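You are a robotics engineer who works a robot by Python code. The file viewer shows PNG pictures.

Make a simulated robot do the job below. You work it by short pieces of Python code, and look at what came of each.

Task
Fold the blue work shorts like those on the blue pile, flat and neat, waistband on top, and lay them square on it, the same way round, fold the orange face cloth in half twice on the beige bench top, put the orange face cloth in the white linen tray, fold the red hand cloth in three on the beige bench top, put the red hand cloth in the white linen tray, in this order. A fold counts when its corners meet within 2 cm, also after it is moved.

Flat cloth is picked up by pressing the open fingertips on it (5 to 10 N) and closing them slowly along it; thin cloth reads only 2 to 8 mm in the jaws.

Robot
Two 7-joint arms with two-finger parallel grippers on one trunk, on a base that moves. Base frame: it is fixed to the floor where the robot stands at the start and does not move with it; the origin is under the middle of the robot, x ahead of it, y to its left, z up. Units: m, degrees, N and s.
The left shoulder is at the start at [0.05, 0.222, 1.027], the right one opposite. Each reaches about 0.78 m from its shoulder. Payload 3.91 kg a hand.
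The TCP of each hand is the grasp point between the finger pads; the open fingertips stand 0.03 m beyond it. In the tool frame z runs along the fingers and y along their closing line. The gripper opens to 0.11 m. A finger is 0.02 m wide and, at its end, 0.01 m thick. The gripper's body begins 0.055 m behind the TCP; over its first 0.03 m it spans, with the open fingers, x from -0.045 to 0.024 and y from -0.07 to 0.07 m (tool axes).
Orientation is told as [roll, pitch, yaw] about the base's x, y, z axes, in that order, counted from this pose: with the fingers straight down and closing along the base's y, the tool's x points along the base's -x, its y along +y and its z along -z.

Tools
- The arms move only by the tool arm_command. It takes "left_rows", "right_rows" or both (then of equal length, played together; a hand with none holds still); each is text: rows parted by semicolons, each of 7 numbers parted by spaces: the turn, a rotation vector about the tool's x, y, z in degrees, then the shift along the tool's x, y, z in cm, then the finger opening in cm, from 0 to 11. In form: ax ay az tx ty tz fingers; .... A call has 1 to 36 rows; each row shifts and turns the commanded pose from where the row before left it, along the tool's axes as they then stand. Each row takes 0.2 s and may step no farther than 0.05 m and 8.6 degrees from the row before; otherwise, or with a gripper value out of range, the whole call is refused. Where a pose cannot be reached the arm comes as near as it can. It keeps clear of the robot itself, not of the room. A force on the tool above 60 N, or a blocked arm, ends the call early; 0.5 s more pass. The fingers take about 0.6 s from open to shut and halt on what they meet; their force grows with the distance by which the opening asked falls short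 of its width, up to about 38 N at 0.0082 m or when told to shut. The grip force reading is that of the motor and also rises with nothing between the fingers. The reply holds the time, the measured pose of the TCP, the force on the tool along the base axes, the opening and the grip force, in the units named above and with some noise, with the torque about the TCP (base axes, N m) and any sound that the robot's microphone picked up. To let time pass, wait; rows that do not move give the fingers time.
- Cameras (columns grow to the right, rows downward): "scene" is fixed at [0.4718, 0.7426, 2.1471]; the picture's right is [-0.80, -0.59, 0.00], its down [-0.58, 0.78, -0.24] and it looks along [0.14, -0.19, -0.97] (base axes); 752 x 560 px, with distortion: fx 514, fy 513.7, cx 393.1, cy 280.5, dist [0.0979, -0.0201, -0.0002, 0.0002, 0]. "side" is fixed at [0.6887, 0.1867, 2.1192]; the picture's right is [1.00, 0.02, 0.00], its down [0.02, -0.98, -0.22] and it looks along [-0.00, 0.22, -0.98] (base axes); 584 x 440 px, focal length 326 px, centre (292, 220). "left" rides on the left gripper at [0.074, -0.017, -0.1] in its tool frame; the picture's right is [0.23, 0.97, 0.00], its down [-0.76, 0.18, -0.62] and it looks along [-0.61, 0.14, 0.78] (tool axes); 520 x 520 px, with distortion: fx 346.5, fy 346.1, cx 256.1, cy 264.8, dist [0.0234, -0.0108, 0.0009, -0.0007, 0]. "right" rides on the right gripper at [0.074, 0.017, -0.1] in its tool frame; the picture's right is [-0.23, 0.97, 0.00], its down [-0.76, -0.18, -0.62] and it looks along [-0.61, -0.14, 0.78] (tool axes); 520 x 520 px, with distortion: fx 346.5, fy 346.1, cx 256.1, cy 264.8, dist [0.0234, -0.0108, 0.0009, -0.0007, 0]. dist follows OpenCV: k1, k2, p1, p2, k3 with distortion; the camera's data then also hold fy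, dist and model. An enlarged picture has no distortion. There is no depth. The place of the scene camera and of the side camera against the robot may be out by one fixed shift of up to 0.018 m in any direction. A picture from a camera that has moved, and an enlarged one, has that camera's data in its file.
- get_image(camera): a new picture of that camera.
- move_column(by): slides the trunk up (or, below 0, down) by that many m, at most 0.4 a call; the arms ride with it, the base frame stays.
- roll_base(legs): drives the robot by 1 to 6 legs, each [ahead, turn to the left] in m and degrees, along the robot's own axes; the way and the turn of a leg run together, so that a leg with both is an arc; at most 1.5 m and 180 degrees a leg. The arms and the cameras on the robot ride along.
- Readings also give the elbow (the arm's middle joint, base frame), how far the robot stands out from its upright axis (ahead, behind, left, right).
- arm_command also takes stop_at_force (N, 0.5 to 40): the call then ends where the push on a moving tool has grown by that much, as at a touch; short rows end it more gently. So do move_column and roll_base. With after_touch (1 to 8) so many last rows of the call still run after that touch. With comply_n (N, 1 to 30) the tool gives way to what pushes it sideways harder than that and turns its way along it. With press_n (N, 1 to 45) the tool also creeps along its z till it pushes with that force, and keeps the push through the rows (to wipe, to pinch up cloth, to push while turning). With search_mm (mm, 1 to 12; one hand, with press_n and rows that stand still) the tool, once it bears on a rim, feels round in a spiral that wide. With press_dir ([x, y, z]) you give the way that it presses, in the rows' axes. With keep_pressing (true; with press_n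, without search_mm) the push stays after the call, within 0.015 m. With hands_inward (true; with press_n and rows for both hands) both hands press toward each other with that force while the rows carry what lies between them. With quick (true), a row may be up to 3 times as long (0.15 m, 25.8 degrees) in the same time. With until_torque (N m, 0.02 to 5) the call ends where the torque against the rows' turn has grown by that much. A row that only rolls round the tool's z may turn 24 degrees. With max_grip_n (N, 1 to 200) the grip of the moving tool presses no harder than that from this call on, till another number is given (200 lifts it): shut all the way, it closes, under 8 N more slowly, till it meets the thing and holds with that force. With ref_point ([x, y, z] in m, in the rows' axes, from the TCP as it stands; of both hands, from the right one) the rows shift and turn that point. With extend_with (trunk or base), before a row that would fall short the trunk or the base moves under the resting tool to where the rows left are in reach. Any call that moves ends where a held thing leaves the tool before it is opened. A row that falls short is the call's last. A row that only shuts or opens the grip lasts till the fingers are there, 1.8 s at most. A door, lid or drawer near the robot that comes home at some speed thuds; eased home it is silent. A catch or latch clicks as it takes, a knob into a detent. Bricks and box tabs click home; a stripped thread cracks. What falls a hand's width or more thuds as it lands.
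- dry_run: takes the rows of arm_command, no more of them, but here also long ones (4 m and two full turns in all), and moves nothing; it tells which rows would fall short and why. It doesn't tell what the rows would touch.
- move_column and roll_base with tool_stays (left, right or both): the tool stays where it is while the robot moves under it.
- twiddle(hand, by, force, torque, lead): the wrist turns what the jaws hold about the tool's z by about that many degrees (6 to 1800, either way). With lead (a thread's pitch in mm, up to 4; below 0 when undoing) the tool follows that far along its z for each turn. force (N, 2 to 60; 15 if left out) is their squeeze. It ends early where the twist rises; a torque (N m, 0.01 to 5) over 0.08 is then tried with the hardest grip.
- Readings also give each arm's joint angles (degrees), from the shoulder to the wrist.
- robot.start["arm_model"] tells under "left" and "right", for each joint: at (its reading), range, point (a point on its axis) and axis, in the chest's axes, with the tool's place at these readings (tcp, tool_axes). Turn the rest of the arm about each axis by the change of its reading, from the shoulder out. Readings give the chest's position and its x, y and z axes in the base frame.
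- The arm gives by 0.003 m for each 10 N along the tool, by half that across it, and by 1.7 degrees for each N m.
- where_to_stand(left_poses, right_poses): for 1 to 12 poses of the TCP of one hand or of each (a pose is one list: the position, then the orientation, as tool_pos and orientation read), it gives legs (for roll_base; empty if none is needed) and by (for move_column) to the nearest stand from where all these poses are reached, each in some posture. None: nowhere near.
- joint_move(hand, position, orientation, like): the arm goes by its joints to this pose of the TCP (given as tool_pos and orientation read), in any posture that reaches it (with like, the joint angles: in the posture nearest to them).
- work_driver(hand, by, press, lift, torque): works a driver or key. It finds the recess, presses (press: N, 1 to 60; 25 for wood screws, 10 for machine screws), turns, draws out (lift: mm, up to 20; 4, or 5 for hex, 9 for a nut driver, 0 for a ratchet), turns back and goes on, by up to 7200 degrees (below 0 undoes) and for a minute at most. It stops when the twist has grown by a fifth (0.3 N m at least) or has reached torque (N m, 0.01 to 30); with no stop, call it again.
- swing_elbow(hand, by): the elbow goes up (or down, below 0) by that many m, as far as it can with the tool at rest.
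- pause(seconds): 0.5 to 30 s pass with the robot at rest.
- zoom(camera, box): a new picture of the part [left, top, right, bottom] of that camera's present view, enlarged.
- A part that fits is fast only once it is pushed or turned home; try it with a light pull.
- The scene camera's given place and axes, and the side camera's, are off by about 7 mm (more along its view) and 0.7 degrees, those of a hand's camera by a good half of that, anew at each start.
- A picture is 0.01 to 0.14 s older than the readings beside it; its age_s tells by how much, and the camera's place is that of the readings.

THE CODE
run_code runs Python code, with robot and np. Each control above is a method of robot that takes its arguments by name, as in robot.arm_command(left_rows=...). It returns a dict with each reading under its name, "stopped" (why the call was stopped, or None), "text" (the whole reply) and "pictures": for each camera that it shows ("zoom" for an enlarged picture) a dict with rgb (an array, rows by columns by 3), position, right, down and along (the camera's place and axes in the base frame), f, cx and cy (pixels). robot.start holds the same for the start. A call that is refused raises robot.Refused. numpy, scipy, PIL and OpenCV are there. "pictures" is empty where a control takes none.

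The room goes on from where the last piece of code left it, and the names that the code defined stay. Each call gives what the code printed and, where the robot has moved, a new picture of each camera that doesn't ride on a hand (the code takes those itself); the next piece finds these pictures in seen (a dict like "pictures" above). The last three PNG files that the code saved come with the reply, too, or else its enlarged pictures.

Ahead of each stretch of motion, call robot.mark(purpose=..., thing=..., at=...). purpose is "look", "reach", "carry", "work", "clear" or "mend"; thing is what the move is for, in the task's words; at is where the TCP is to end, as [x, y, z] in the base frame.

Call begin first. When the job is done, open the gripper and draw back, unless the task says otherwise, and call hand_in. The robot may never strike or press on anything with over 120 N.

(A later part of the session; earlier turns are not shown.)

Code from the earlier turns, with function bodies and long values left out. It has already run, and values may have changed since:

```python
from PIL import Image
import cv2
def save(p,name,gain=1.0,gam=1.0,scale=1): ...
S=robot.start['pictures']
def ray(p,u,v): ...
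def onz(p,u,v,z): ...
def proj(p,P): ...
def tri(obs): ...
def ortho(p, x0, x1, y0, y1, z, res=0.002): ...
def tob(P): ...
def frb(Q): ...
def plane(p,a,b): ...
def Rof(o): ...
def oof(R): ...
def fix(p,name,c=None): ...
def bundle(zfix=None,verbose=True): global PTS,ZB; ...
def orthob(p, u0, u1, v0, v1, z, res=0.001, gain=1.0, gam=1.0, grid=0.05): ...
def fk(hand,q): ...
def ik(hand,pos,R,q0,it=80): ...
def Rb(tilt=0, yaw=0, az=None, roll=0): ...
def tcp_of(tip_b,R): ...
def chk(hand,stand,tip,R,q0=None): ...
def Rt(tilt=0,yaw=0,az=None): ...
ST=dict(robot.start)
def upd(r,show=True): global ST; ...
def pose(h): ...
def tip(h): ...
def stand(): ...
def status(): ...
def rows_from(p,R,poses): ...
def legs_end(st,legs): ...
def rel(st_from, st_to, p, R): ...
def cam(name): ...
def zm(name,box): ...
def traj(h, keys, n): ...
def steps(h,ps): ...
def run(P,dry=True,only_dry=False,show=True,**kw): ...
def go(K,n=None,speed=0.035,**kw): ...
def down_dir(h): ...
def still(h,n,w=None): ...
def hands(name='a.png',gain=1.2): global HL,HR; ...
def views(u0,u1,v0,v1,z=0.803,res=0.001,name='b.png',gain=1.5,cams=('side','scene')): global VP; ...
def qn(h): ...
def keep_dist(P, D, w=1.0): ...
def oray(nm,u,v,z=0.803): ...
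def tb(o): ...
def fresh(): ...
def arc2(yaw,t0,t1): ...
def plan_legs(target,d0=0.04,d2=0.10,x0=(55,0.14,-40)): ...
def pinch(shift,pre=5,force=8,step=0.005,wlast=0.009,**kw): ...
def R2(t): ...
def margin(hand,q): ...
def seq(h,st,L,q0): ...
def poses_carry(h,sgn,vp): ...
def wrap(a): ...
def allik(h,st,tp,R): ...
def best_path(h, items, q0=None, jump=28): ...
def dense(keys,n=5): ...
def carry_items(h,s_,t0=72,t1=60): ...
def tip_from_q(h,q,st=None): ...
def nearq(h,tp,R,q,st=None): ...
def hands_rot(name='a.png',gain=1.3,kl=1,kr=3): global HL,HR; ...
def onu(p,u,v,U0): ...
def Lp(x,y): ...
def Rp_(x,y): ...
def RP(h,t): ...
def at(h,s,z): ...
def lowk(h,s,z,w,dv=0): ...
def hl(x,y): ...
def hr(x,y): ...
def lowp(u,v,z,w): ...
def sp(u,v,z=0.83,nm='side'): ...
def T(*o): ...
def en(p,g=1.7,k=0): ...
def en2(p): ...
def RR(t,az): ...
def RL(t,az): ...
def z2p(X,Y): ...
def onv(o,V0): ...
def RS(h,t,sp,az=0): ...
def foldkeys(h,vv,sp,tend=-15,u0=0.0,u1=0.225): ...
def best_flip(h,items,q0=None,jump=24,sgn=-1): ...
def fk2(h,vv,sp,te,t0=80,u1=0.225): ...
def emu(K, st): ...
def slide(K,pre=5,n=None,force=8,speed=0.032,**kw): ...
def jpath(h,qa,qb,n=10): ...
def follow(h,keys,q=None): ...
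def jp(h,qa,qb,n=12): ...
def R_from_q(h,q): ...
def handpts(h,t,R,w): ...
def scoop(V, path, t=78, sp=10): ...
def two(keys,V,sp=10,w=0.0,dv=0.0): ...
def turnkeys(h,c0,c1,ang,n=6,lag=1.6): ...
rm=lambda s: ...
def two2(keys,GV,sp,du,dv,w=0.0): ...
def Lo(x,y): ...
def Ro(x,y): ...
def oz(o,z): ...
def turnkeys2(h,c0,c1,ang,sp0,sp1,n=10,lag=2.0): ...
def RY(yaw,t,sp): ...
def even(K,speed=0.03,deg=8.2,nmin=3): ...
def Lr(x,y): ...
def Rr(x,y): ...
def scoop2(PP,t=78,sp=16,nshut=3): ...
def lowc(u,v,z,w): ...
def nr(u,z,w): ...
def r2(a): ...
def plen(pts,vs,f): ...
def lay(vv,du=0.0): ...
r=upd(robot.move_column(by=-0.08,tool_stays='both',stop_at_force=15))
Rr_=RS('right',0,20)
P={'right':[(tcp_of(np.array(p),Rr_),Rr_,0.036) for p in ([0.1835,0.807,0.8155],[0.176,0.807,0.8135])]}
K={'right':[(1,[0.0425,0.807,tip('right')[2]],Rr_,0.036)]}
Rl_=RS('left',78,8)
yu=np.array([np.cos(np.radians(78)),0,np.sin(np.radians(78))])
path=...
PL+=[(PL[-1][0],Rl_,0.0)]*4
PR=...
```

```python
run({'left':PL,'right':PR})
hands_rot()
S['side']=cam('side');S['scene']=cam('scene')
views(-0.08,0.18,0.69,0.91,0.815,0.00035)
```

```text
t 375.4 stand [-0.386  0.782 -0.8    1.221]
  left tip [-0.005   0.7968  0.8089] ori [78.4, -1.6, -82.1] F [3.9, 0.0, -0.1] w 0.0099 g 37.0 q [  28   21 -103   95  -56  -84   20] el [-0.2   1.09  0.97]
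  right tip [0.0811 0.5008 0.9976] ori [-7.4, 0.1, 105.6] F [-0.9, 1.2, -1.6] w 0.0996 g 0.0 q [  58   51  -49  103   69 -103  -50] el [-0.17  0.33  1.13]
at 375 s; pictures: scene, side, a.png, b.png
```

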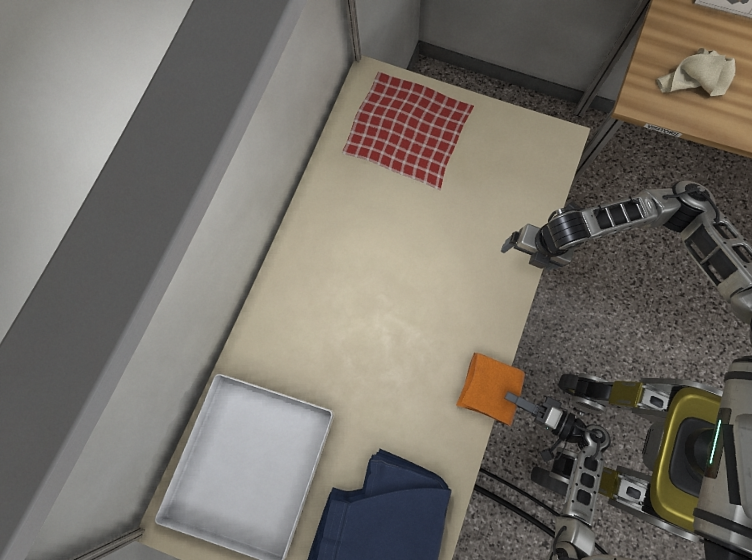

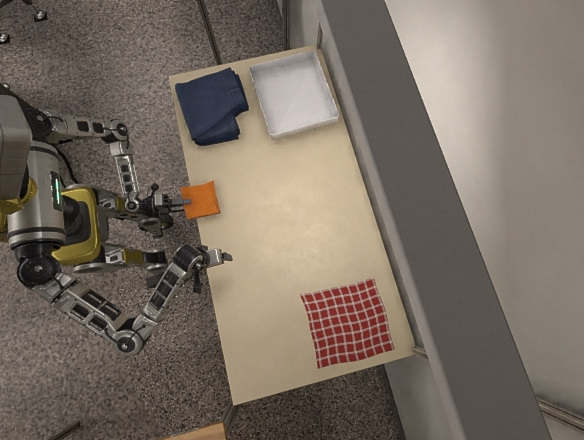

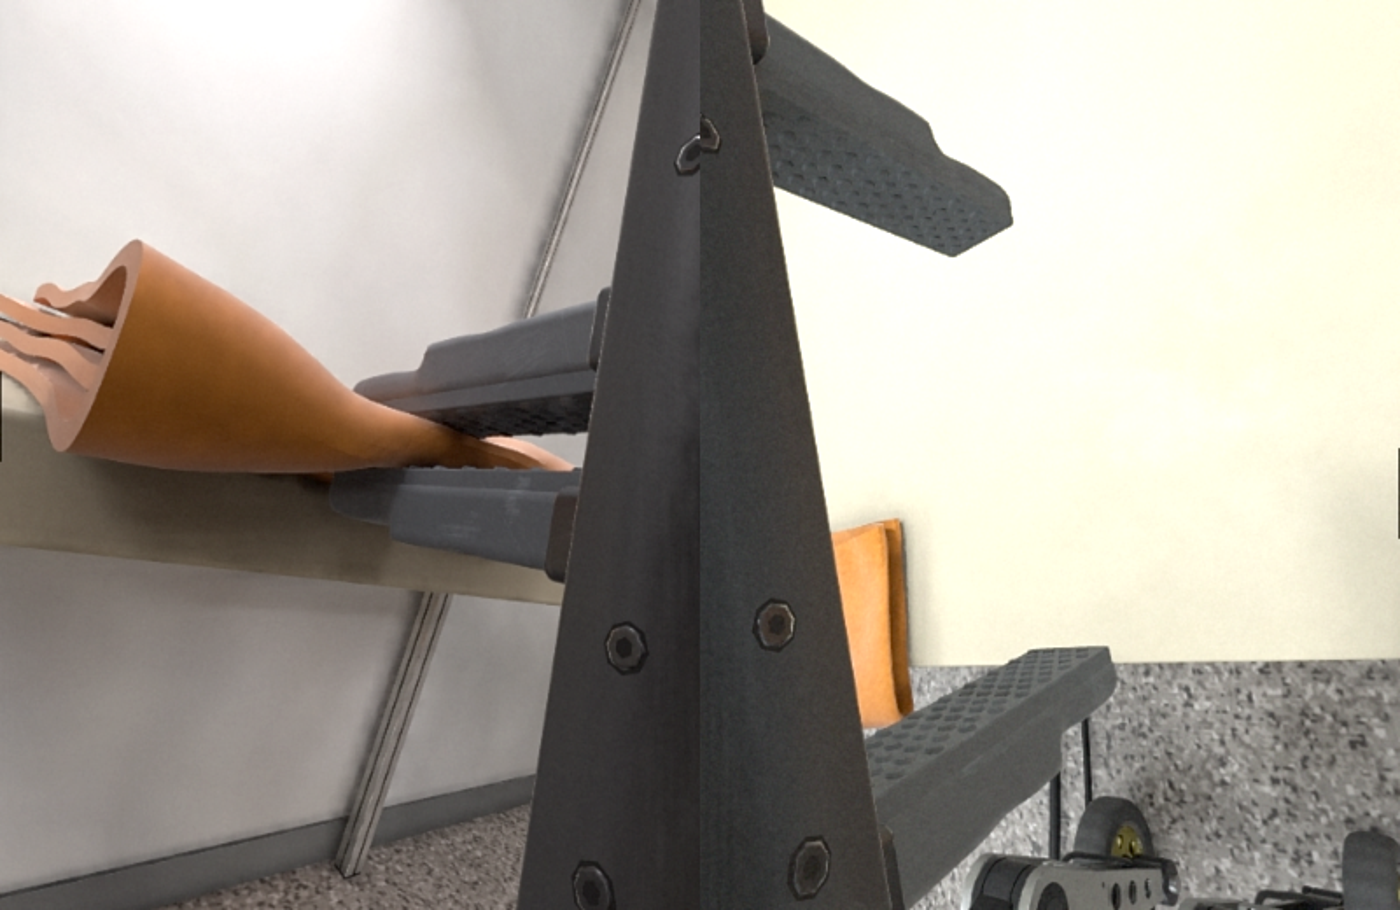

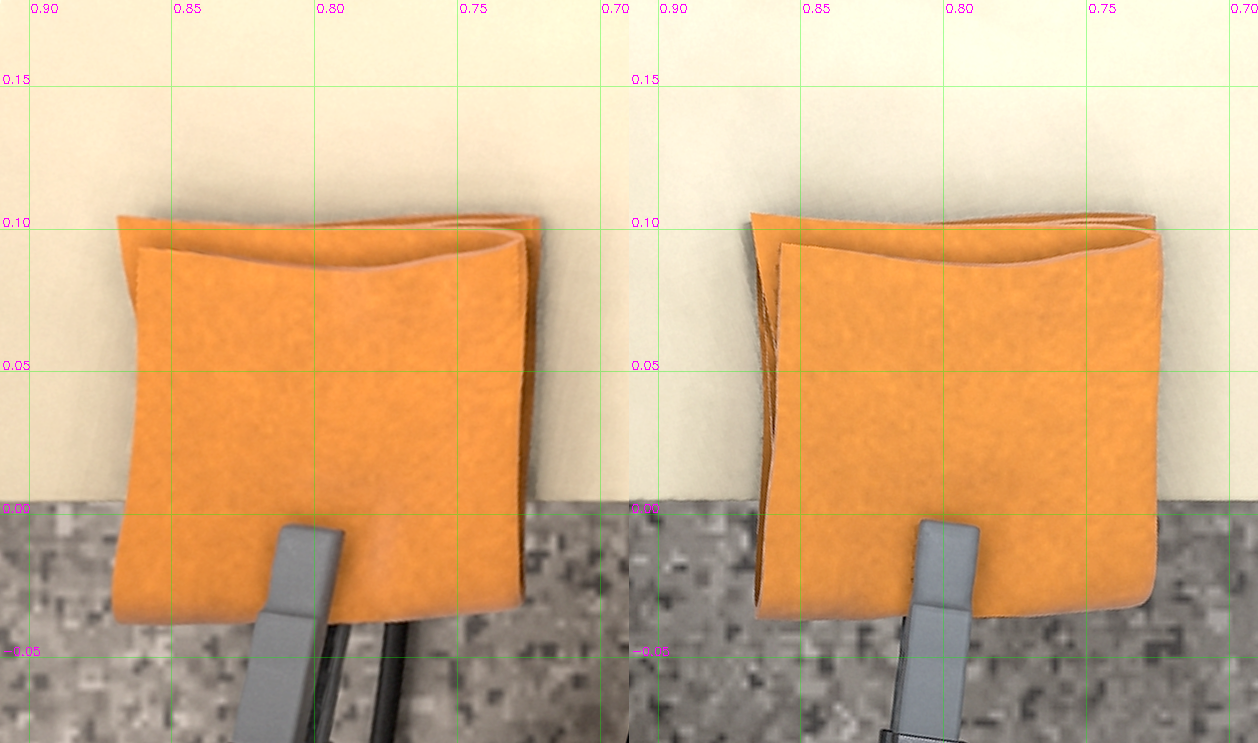

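```python
K={'left':[(0.18,[0.008,0.797,0.85],RS('left',70,8),0.0),(0.38,[0.045,0.797,0.90],RS('left',60,8),0.0),(0.55,[0.085,0.80,0.945],RS('left',56,8),0.0),(1,[0.20,0.93,1.07],RS('left',56,8,2),0.0)]}
P=even(K,speed=0.02)
print(len(P['left']))
robot.mark(purpose='carry',thing='orange face cloth',at=list(map(float,tcp_of(np.array([0.555,1.10,0.827]),RS('left',45,8,3)))))
run(P)
hands_rot()
S['side']=cam('side');S['scene']=cam('scene')
views(0.10,0.32,0.80,1.06,1.02,0.0004)
```

```text
21
t 380.4 stand [-0.385  0.782 -0.8    1.222]
  left tip [0.2013 0.9292 1.0694] ori [55.8, -4.6, -79.4] F [2.9, -2.0, -1.7] w 0.0099 g 37.3 q [ 63  44 -62 113  29 -71 -28] el [-0.12  1.19  1.13]
  right tip [0.081  0.5008 0.9974] ori [-7.4, 0.1, 105.6] F [-0.8, 1.8, -0.7] w 0.0996 g 0.0 q [  58   51  -49  103   69 -103  -50] el [-0.17  0.33  1.13]
at 381 s; pictures: scene, side, a.png, b.png
```

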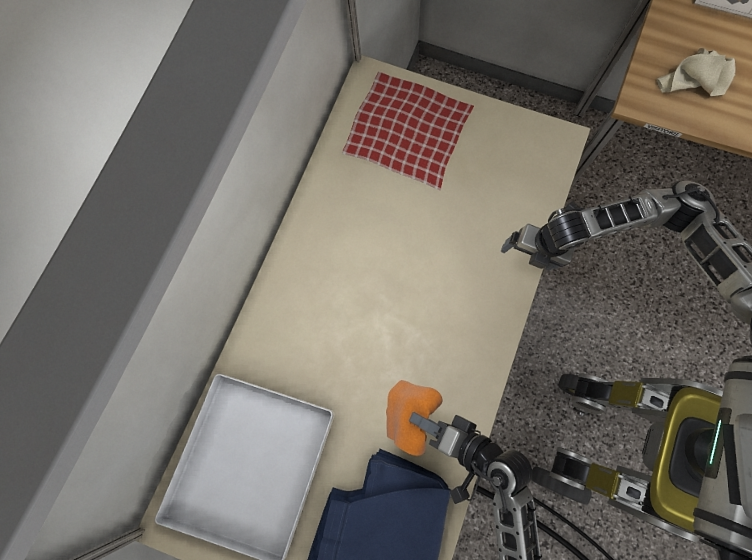

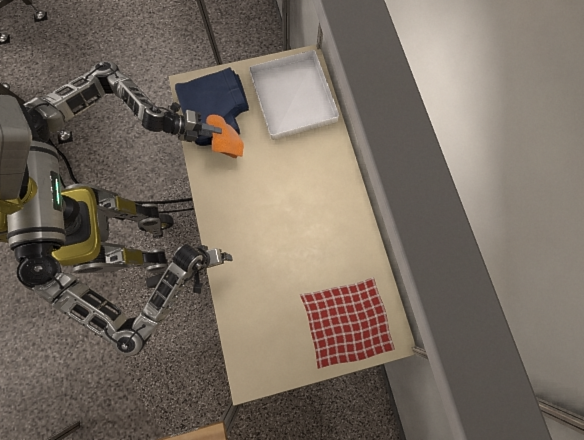

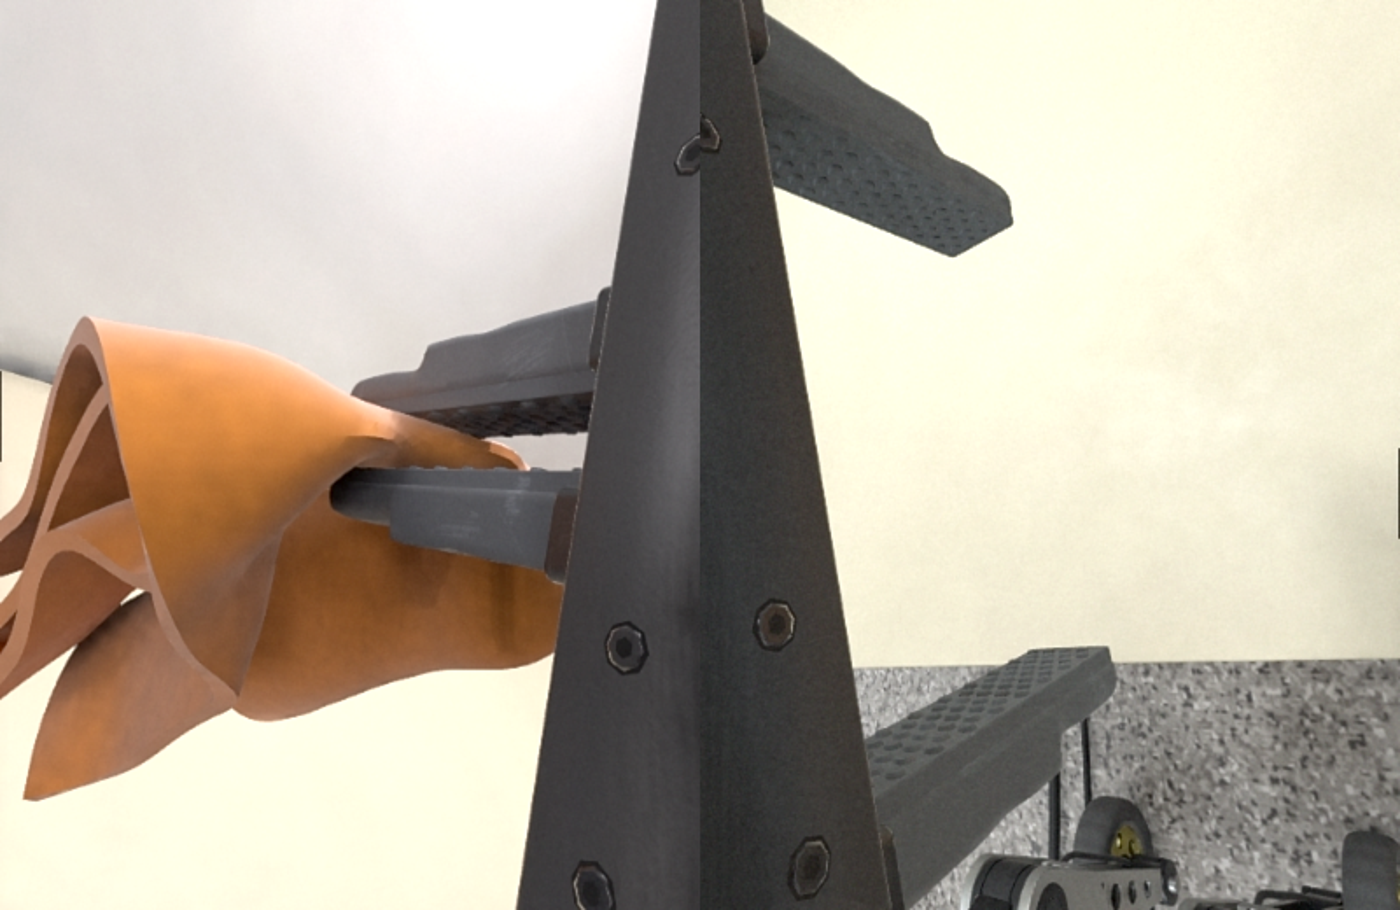

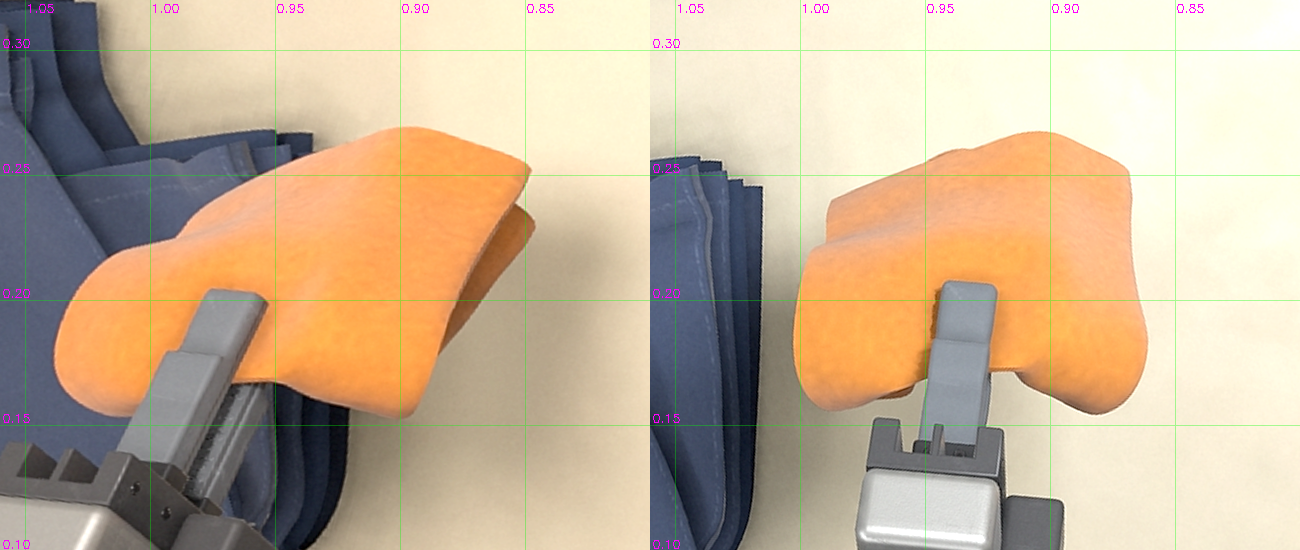

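```python
HL=cam('left')
Image.fromarray(np.rot90(en(HL,1.35),1)).resize((1040,1040),Image.BICUBIC).save('a.png')
pz=zm('side',[195,105,260,170]);pz2=zm('scene',[375,370,460,465])
Image.fromarray(np.hstack([cv2.resize(en(pz,1.3),(700,700)),cv2.resize(en(pz2,1.3),(700,700))])).save('b.png')
FL=fix(HL,'left')
print(tob(FL['position']))
for v in (0.96,0.98,1.0): print(v,onv(Lr(28,797),v),onv(Lr(237,698),v))
```

```text
[0.0881 1.0169 1.1194]
0.96 [0.205  0.96   0.9354] [0.1551 0.96   1.0355]
0.98 [0.1639 0.98   1.    ] [0.1315 0.98   1.065 ]
1.0 [0.1228 1.     1.0647] [0.108  1.     1.0944]
at 381 s; pictures: a.png, b.png
```

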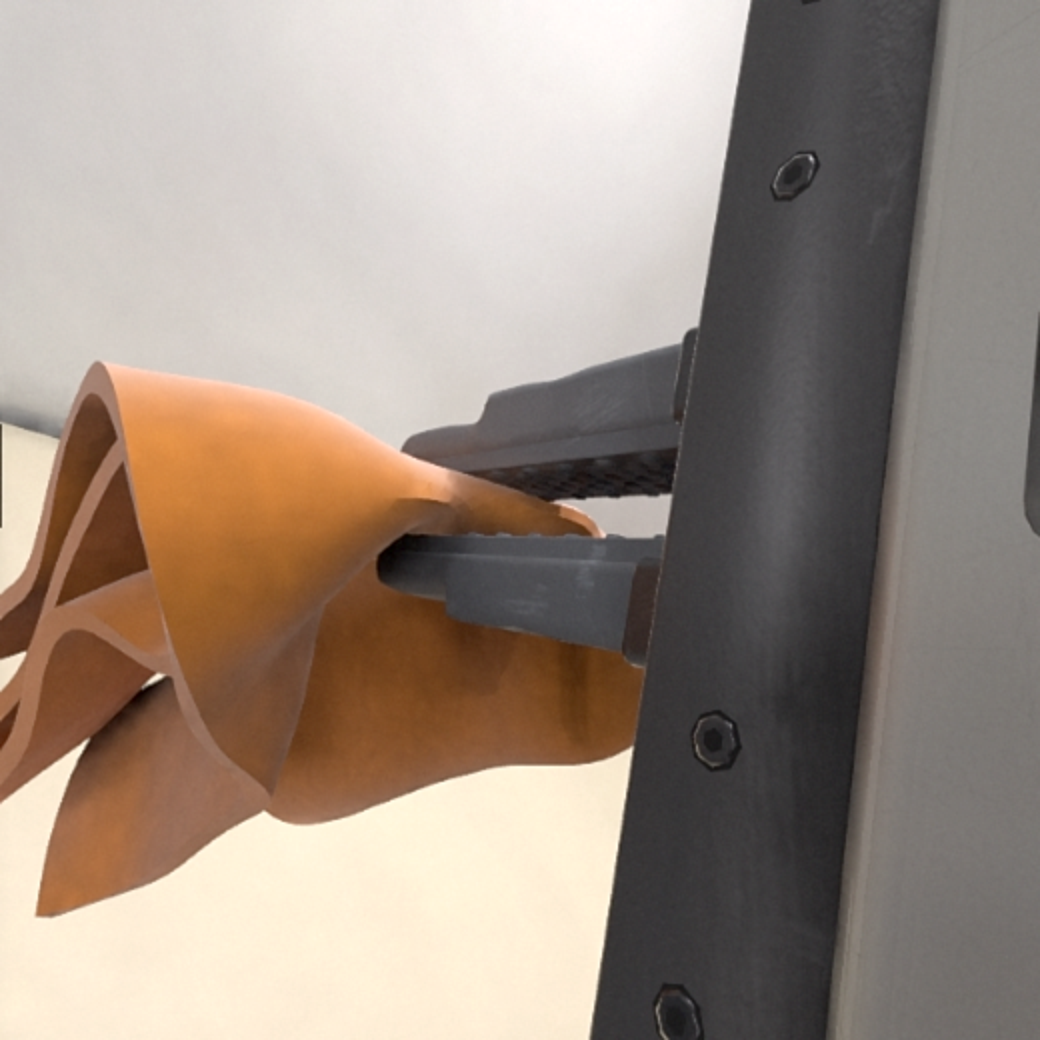

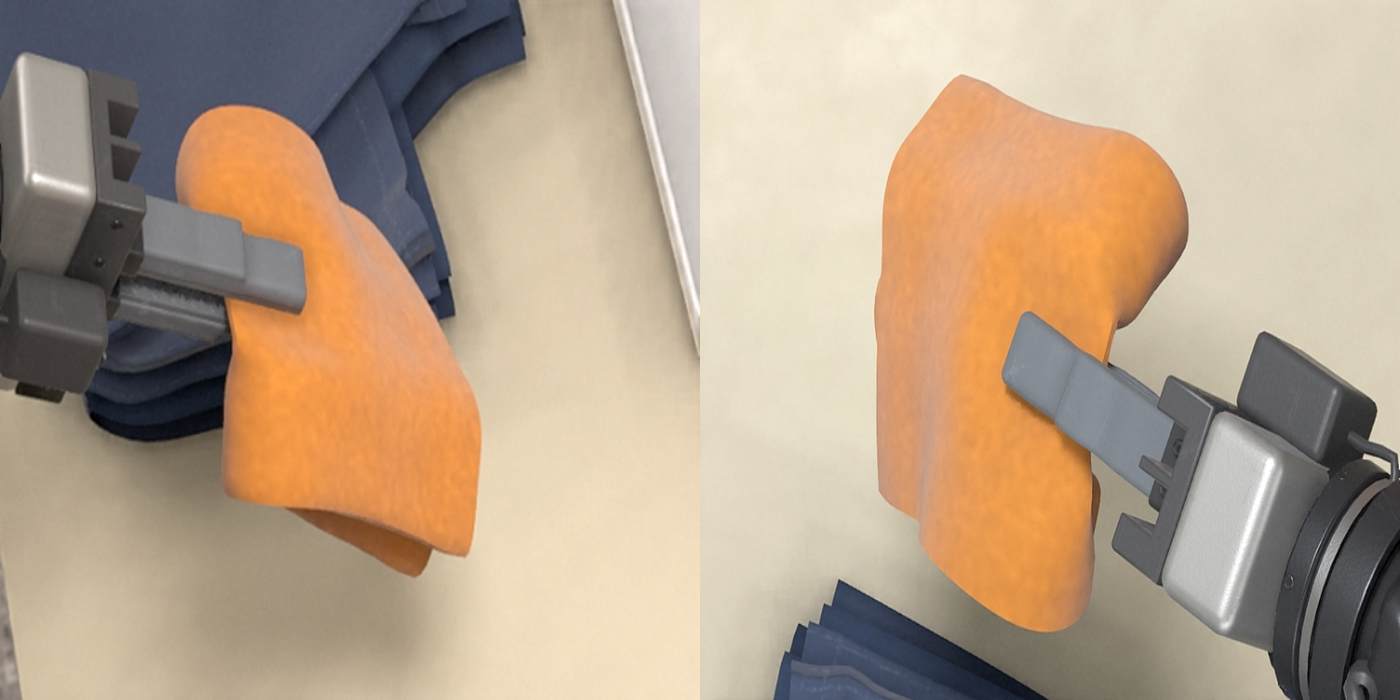

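```python
C=np.array([0.652,1.195,0.805])
rel=[((-0.015,-0.034,0.20),58),((0.0,-0.033,0.133),58),((-0.018,-0.047,0.118),57),((-0.035,-0.080,0.098),55),((-0.060,-0.096,0.075),52),((-0.088,-0.099,0.047),48),((-0.108,-0.098,0.024),44),((-0.125,-0.098,0.045),28)]
s0=stand()
for legs in ([[0.17,0],[0.06,-11]],[[0.15,0],[0.08,-14]]):
    e=legs_end(s0,legs);st=(*e,1.12);print(np.round(st,3))
    out=[]
    for r_,t in rel:
        a=allik('left',st,C+r_,RS('left',t,8,3))
        out.append(None if a is None else int(a[1][a[0][:,5]<0].max()))
    print(out)
    print(emu({'left':[(C+r_,RS('left',t,8,3),0.0) for r_,t in rel]},st))
for r_,t in rel[-3:]:
    print(handpts('left',C+r_,RS('left',t,8,3),0.012)[4:].round(3).tolist())
```

```text
[ -0.156   0.773 -11.8     1.12 ]
[30, 18, 30, 40, 48, 54, 55, 48]
every row is in reach
[ -0.156   0.769 -14.8     1.12 ]
[33, 23, 33, 43, 51, 56, 58, 51]
every row is in reach
[[0.452, 1.057, 0.86], [0.43, 1.06, 0.88], [0.545, 1.062, 0.965], [0.523, 1.065, 0.984], [0.455, 1.126, 0.854], [0.433, 1.129, 0.874], [0.549, 1.131, 0.958], [0.527, 1.134, 0.978], [0.455, 1.201, 0.895], [0.429, 1.205, 0.918], [0.482, 1.203, 0.925], [0.456, 1.206, 0.948]]
[[0.433, 1.058, 0.845], [0.412, 1.061, 0.867], [0.533, 1.064, 0.943], [0.512, 1.067, 0.964], [0.436, 1.127, 0.839], [0.415, 1.13, 0.86], [0.536, 1.132, 0.936], [0.516, 1.135, 0.957], [0.438, 1.202, 0.879], [0.414, 1.206, 0.904], [0.467, 1.204, 0.907], [0.443, 1.208, 0.932]]
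[[0.425, 1.059, 0.897], [0.41, 1.062, 0.923], [0.548, 1.065, 0.963], [0.534, 1.069, 0.989], [0.426, 1.127, 0.889], [0.411, 1.131, 0.915], [0.549, 1.134, 0.954], [0.535, 1.137, 0.98], [0.439, 1.203, 0.926], [0.423, 1.207, 0.956], [0.474, 1.205, 0.945], [0.458, 1.209, 0.975]]
at 381 s; pictures: scene, side
```

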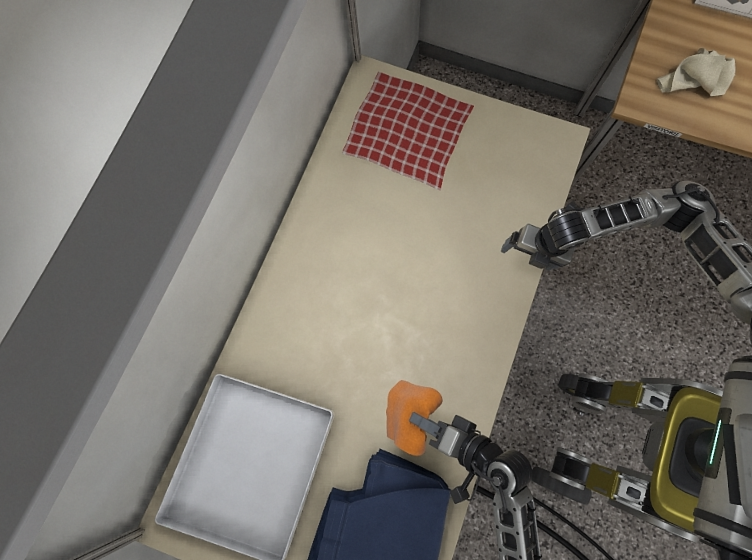

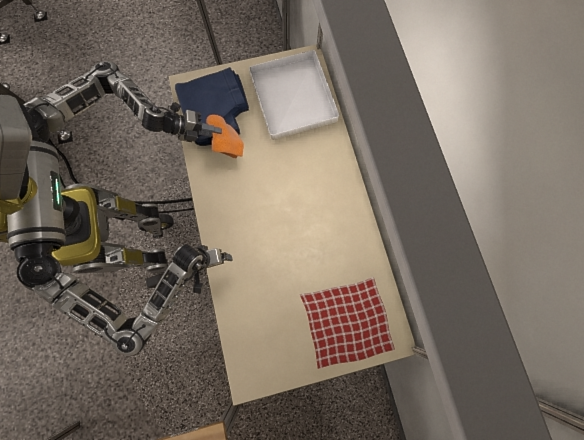

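```python
r=upd(robot.roll_base(legs=[[0.16,0],[0.065,-13]]))
print(r['stopped'])
r=upd(robot.move_column(by=-0.095))
hands_rot()
```

```text
t 383.7 stand [ -0.163   0.771 -13.9     1.222]
  left tip [0.4411 0.7819 1.0689] ori [55.8, -4.4, -92.3] F [2.5, -1.3, -1.7] w 0.0099 g 37.2 q [ 63  44 -62 113  29 -72 -28] el [0.18 1.11 1.12]
  right tip [0.2278 0.3921 0.9973] ori [-7.4, 0.1, 92.6] F [0.3, 0.2, 0.0] w 0.0996 g 0.1 q [  58   51  -49  103   69 -103  -50] el [-0.05  0.29  1.13]
None
t 385.9 stand [ -0.163   0.771 -13.9     1.127]
  left tip [0.4419 0.7817 0.9746] ori [55.8, -4.4, -92.3] F [2.5, -0.1, -0.8] w 0.0099 g 37.4 q [ 62  44 -62 113  29 -72 -28] el [0.18 1.11 1.03]
  right tip [0.2281 0.392  0.9029] ori [-7.4, 0.1, 92.6] F [-0.3, 2.9, 0.4] w 0.0996 g 0.1 q [  58   51  -49  103   69 -103  -50] el [-0.05  0.29  1.03]
at 387 s; pictures: scene, side, a.png
```

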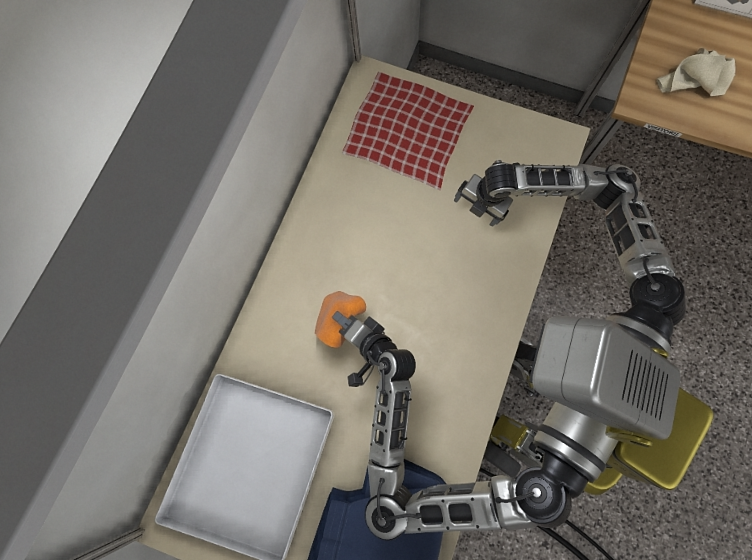

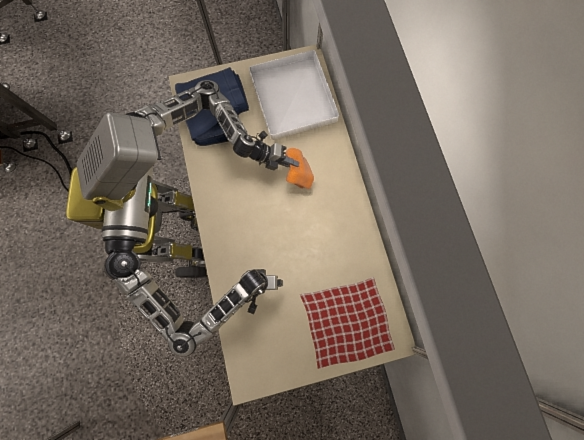

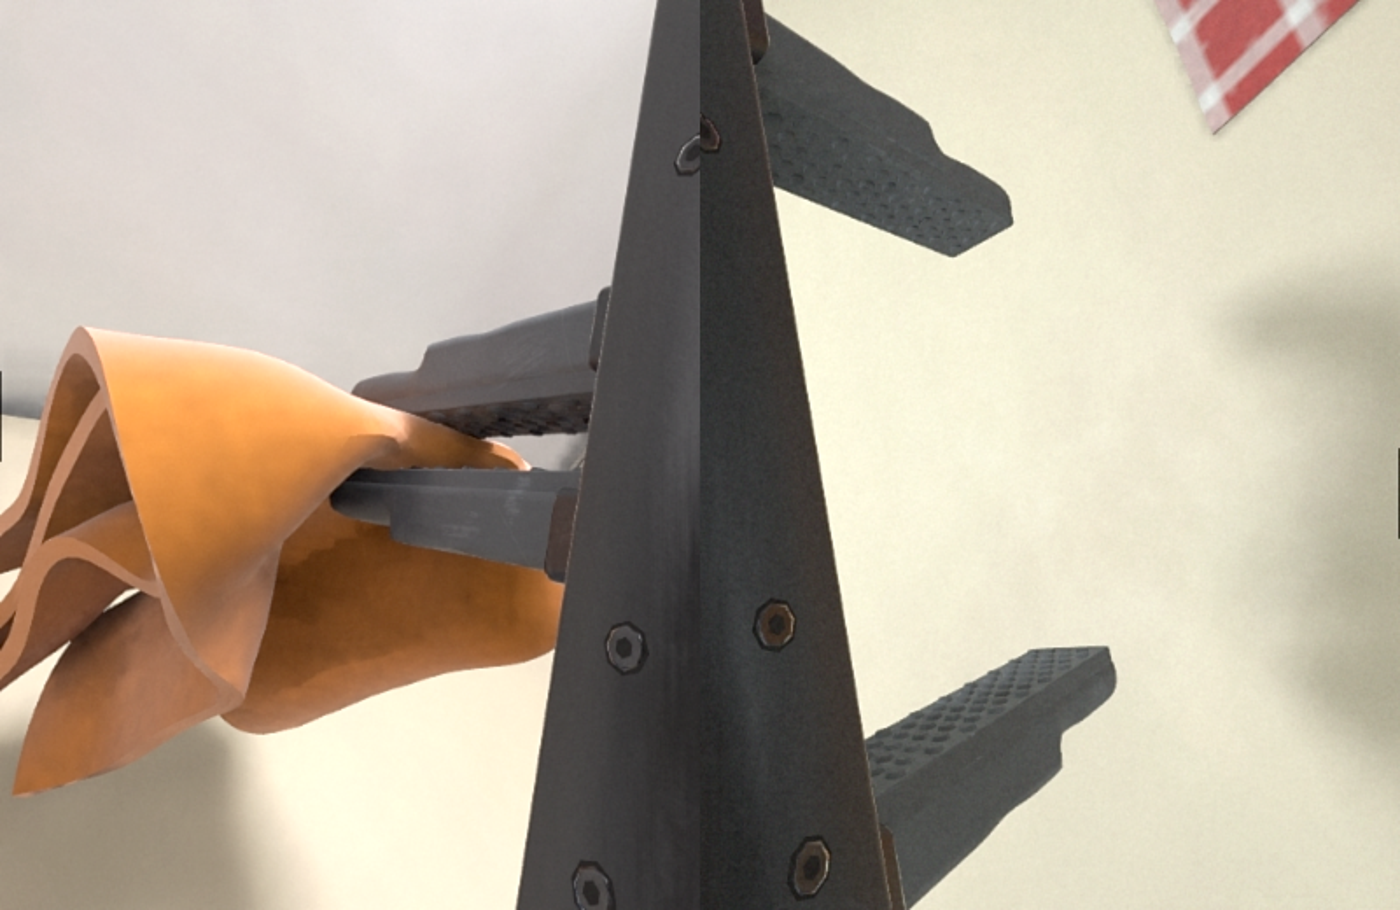

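```python
K={'left':[(0.3,[0.50,0.90,1.012],RS('left',57,8,-6),0.0),(0.72,[0.595,1.115,1.010],RS('left',58,8,1),0.0),(1,[0.638,1.161,0.946],RS('left',56,8,3),0.0)]}
P=even(K,speed=0.024)
run(P)
HL=cam('left')
Image.fromarray(np.rot90(en(HL,1.2),1)).resize((900,900),Image.BICUBIC).save('a.png')
S['side']=cam('side');S['scene']=cam('scene')
views(0.48,0.76,1.0,1.30,0.86,0.00045,gain=1.15)
```

```text
t 391.6 stand [ -0.163   0.771 -13.9     1.126]
  left tip [0.6382 1.1607 0.9455] ori [56.4, -4.3, -78.2] F [2.6, -1.0, 0.2] w 0.0099 g 37.2 q [ 67  53 -52  43  78 -37 -98] el [0.17 1.15 1.06]
  right tip [0.2283 0.3921 0.902 ] ori [-7.4, 0.1, 92.6] F [2.0, 0.9, 0.8] w 0.0996 g 0.1 q [  58   51  -49  103   69 -103  -50] el [-0.05  0.29  1.03]
at 392 s; pictures: scene, side, a.png, b.png
```

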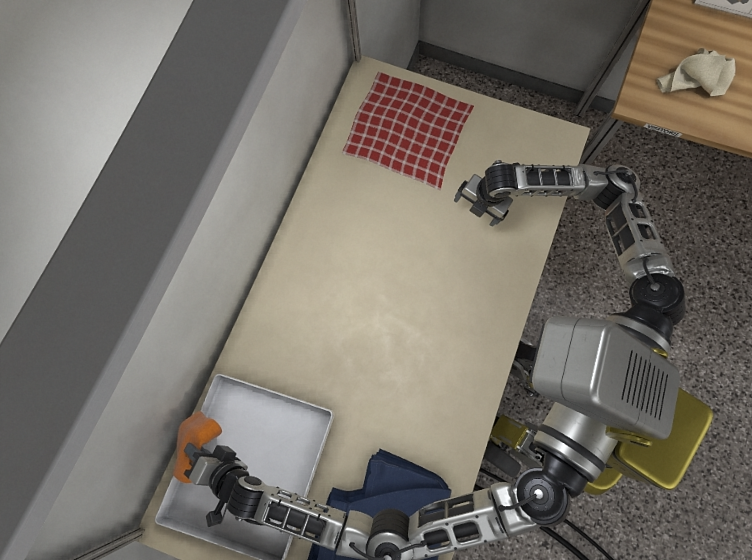

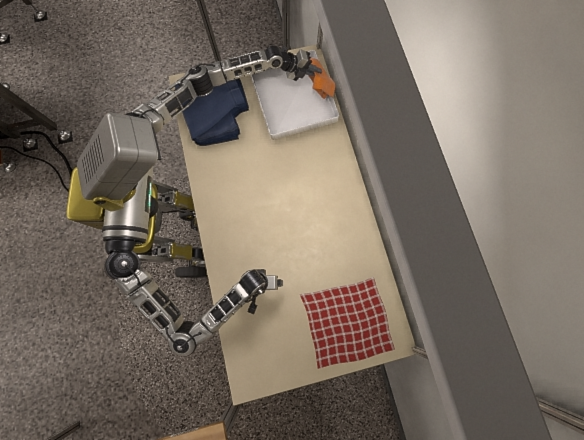

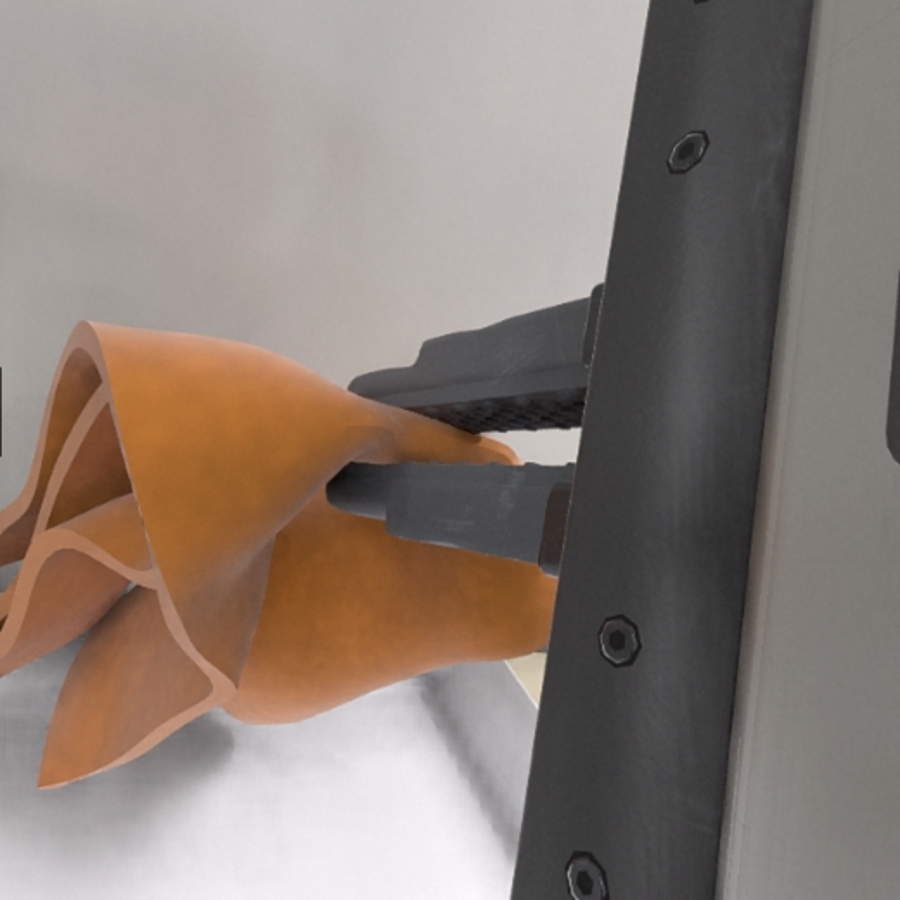

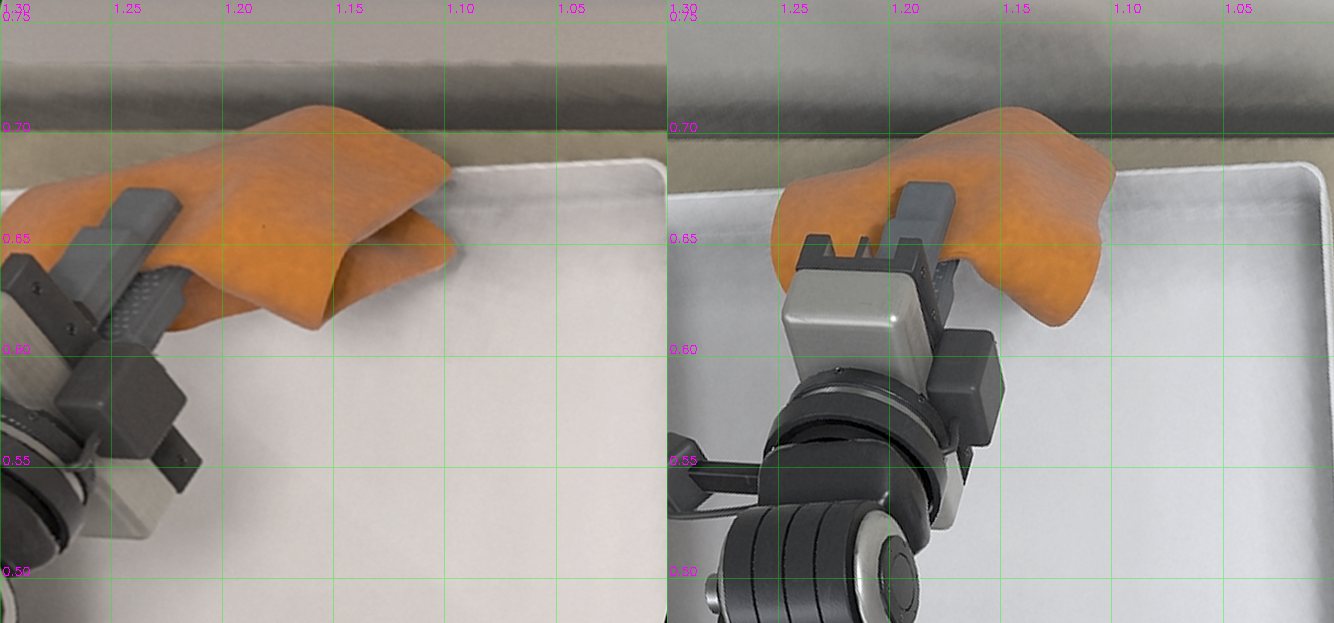

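```python
def L9(x,y,s=900):
    k=520/s;return (fix(HL,'left'),519.5-(y*k),x*k)
def ondist(o,c,dist):
    a,d=ray(*o);A_=tob(a);b=tob(a+d)-A_;b/=np.linalg.norm(b);q=A_-c;bb=q@b;t=-bb+np.sqrt(bb*bb-(q@q-dist**2));return (A_+b*t).round(4)
for dd in (0.115,0.125,0.135): print(dd,ondist(L9(40,786),tip('left'),dd))
print(oz(L9(40,786),0.806))
print(T(sp(0.683,1.098,0.86,'side'),sp(0.683,1.098,0.86,'scene')))
for z in (0.82,0.84,0.86): print(oz(sp(0.647,1.095,0.86,'side'),z))
```

```text
0.115 [0.6265 1.1969 0.837 ]
0.125 [0.6345 1.1932 0.8249]
0.135 [0.6419 1.1897 0.8138]
[0.647  1.1873 0.806 ]
(array([0.683, 1.098, 0.86 ]), [0.0, 0.0])
[0.6578 1.1191 0.82  ]
[0.6524 1.1071 0.84  ]
[0.647 1.095 0.86 ]
at 392 s; pictures: none, as the robot has not moved
```

```python
C=np.array([0.648,1.194,0.805])
rel=[(0.14,(0.0,-0.033,0.129),56),(0.38,(-0.016,-0.048,0.116),56),(0.7,(-0.033,-0.080,0.098),55),(1,(-0.056,-0.096,0.077),52)]
K={'left':[(f,C+r_,RS('left',t,8,3),0.0) for f,r_,t in rel]}
P=even(K,speed=0.011)
run(P)
HL=cam('left')
Image.fromarray(np.rot90(en(HL,1.2),1)).resize((900,900),Image.BICUBIC).save('a.png')
S['side']=cam('side');S['scene']=cam('scene')
views(0.48,0.76,0.98,1.26,0.82,0.00042,gain=1.15)
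```

```text
t 394.9 stand [ -0.163   0.771 -13.9     1.127]
  left tip [0.5917 1.098  0.8821] ori [52.4, -5.3, -78.1] F [2.7, 1.0, 1.1] w 0.0099 g 37.1 q [ 56  59 -58  66  62 -34 -68] el [0.14 1.18 1.04]
  right tip [0.2283 0.3921 0.9019] ori [-7.4, 0.1, 92.6] F [1.5, 0.7, -0.4] w 0.0996 g 0.1 q [  58   51  -49  103   69 -103  -50] el [-0.05  0.29  1.03]
at 395 s; pictures: scene, side, a.png, b.png
```

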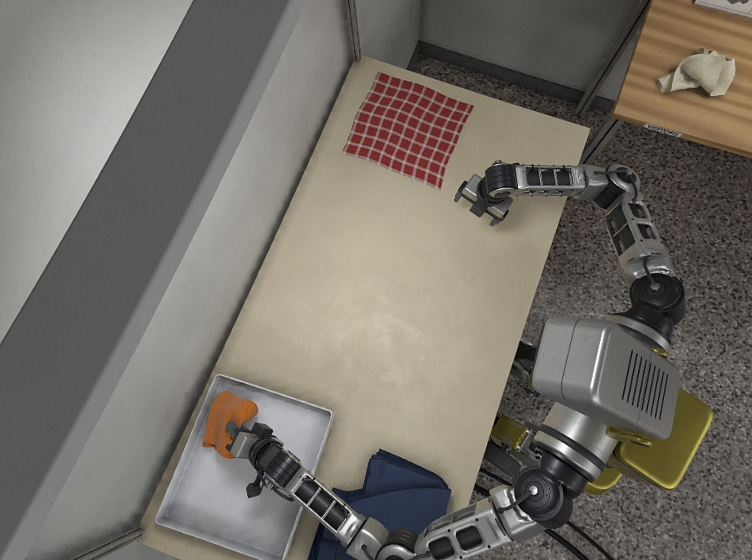

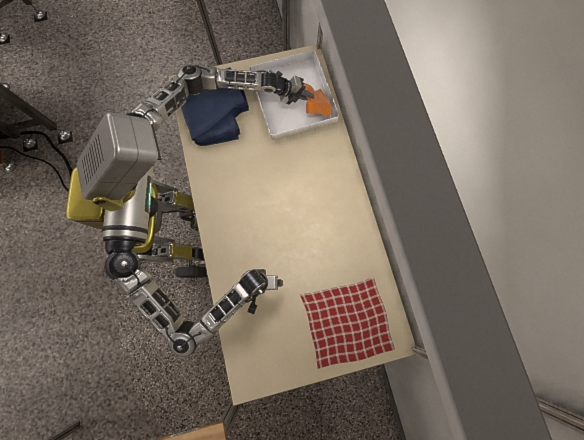

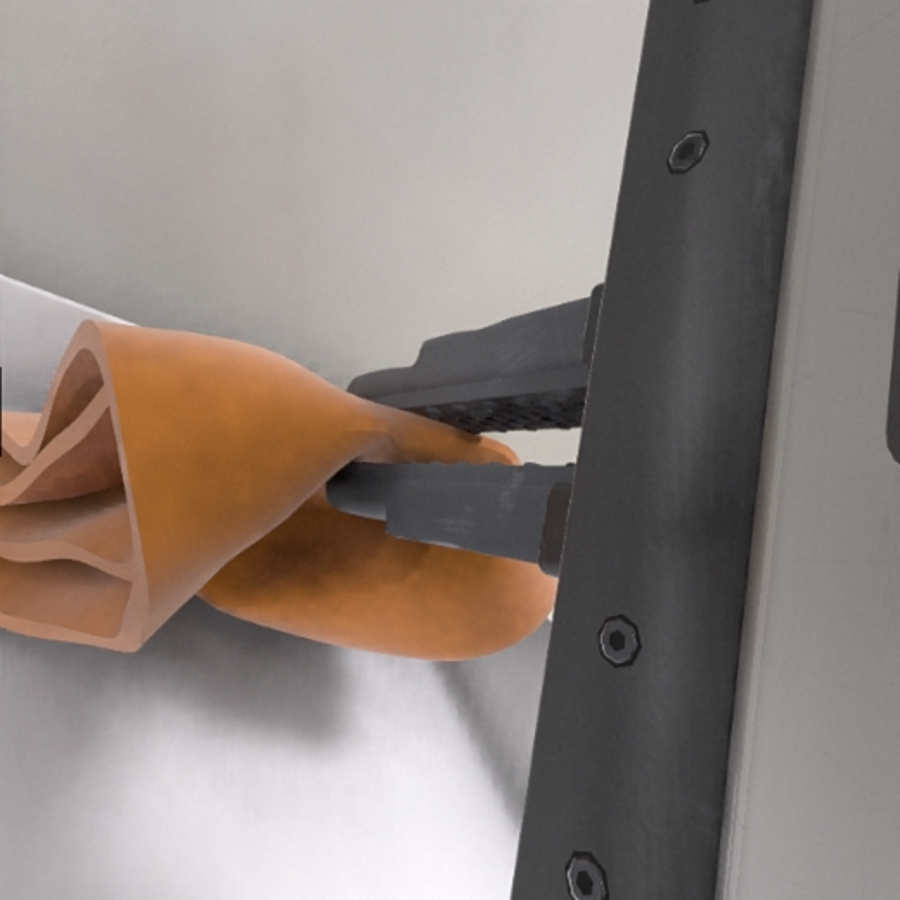

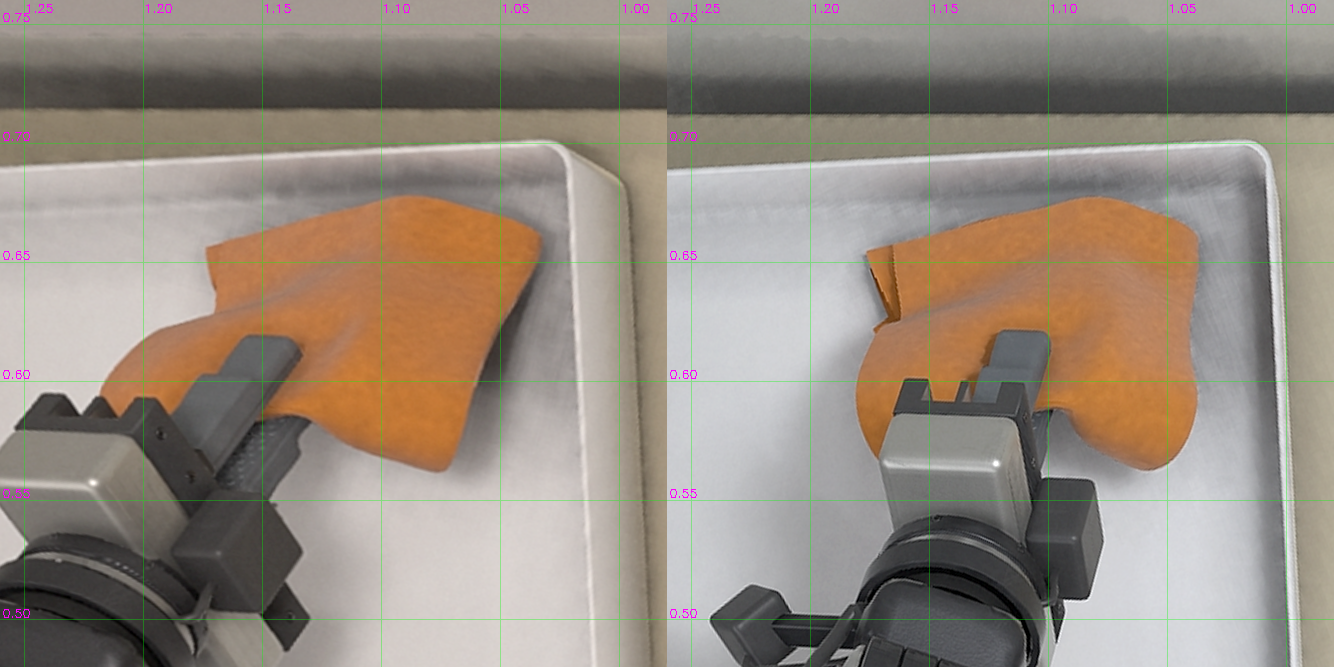

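```python
views(0.57,0.69,1.12,1.23,0.812,0.00017,gain=1.3)
for v in (1.16,1.17,1.18): print(v,onv(L9(2,628),v),onv(L9(135,650),v),onv(L9(2,548),v),onv(L9(2,498),v),onv(L9(25,455),v),onv(L9(88,325),v))
print(tob(fix(S['scene'],'scene')['position']),tob(fix(S['side'],'side')['position']))
```

```text
1.16 [0.5632 1.16   0.8409] [0.5228 1.16   0.8864] [0.587  1.16   0.8359] [0.6065 1.16   0.8318] [0.6052 1.16   0.8456] [0.6065 1.16   0.8788]
1.17 [0.529  1.17   0.8814] [0.5052 1.17   0.9081] [0.543  1.17   0.8784] [0.5544 1.17   0.876 ] [0.5536 1.17   0.8841] [0.5544 1.17   0.9036]
1.18 [0.4947 1.18   0.9218] [0.4876 1.18   0.9298] [0.4989 1.18   0.921 ] [0.5023 1.18   0.9202] [0.5021 1.18   0.9226] [0.5023 1.18   0.9285]
[0.2344 0.9281 2.1534] [0.3062 0.3363 2.1169]
at 395 s; pictures: b.png
```

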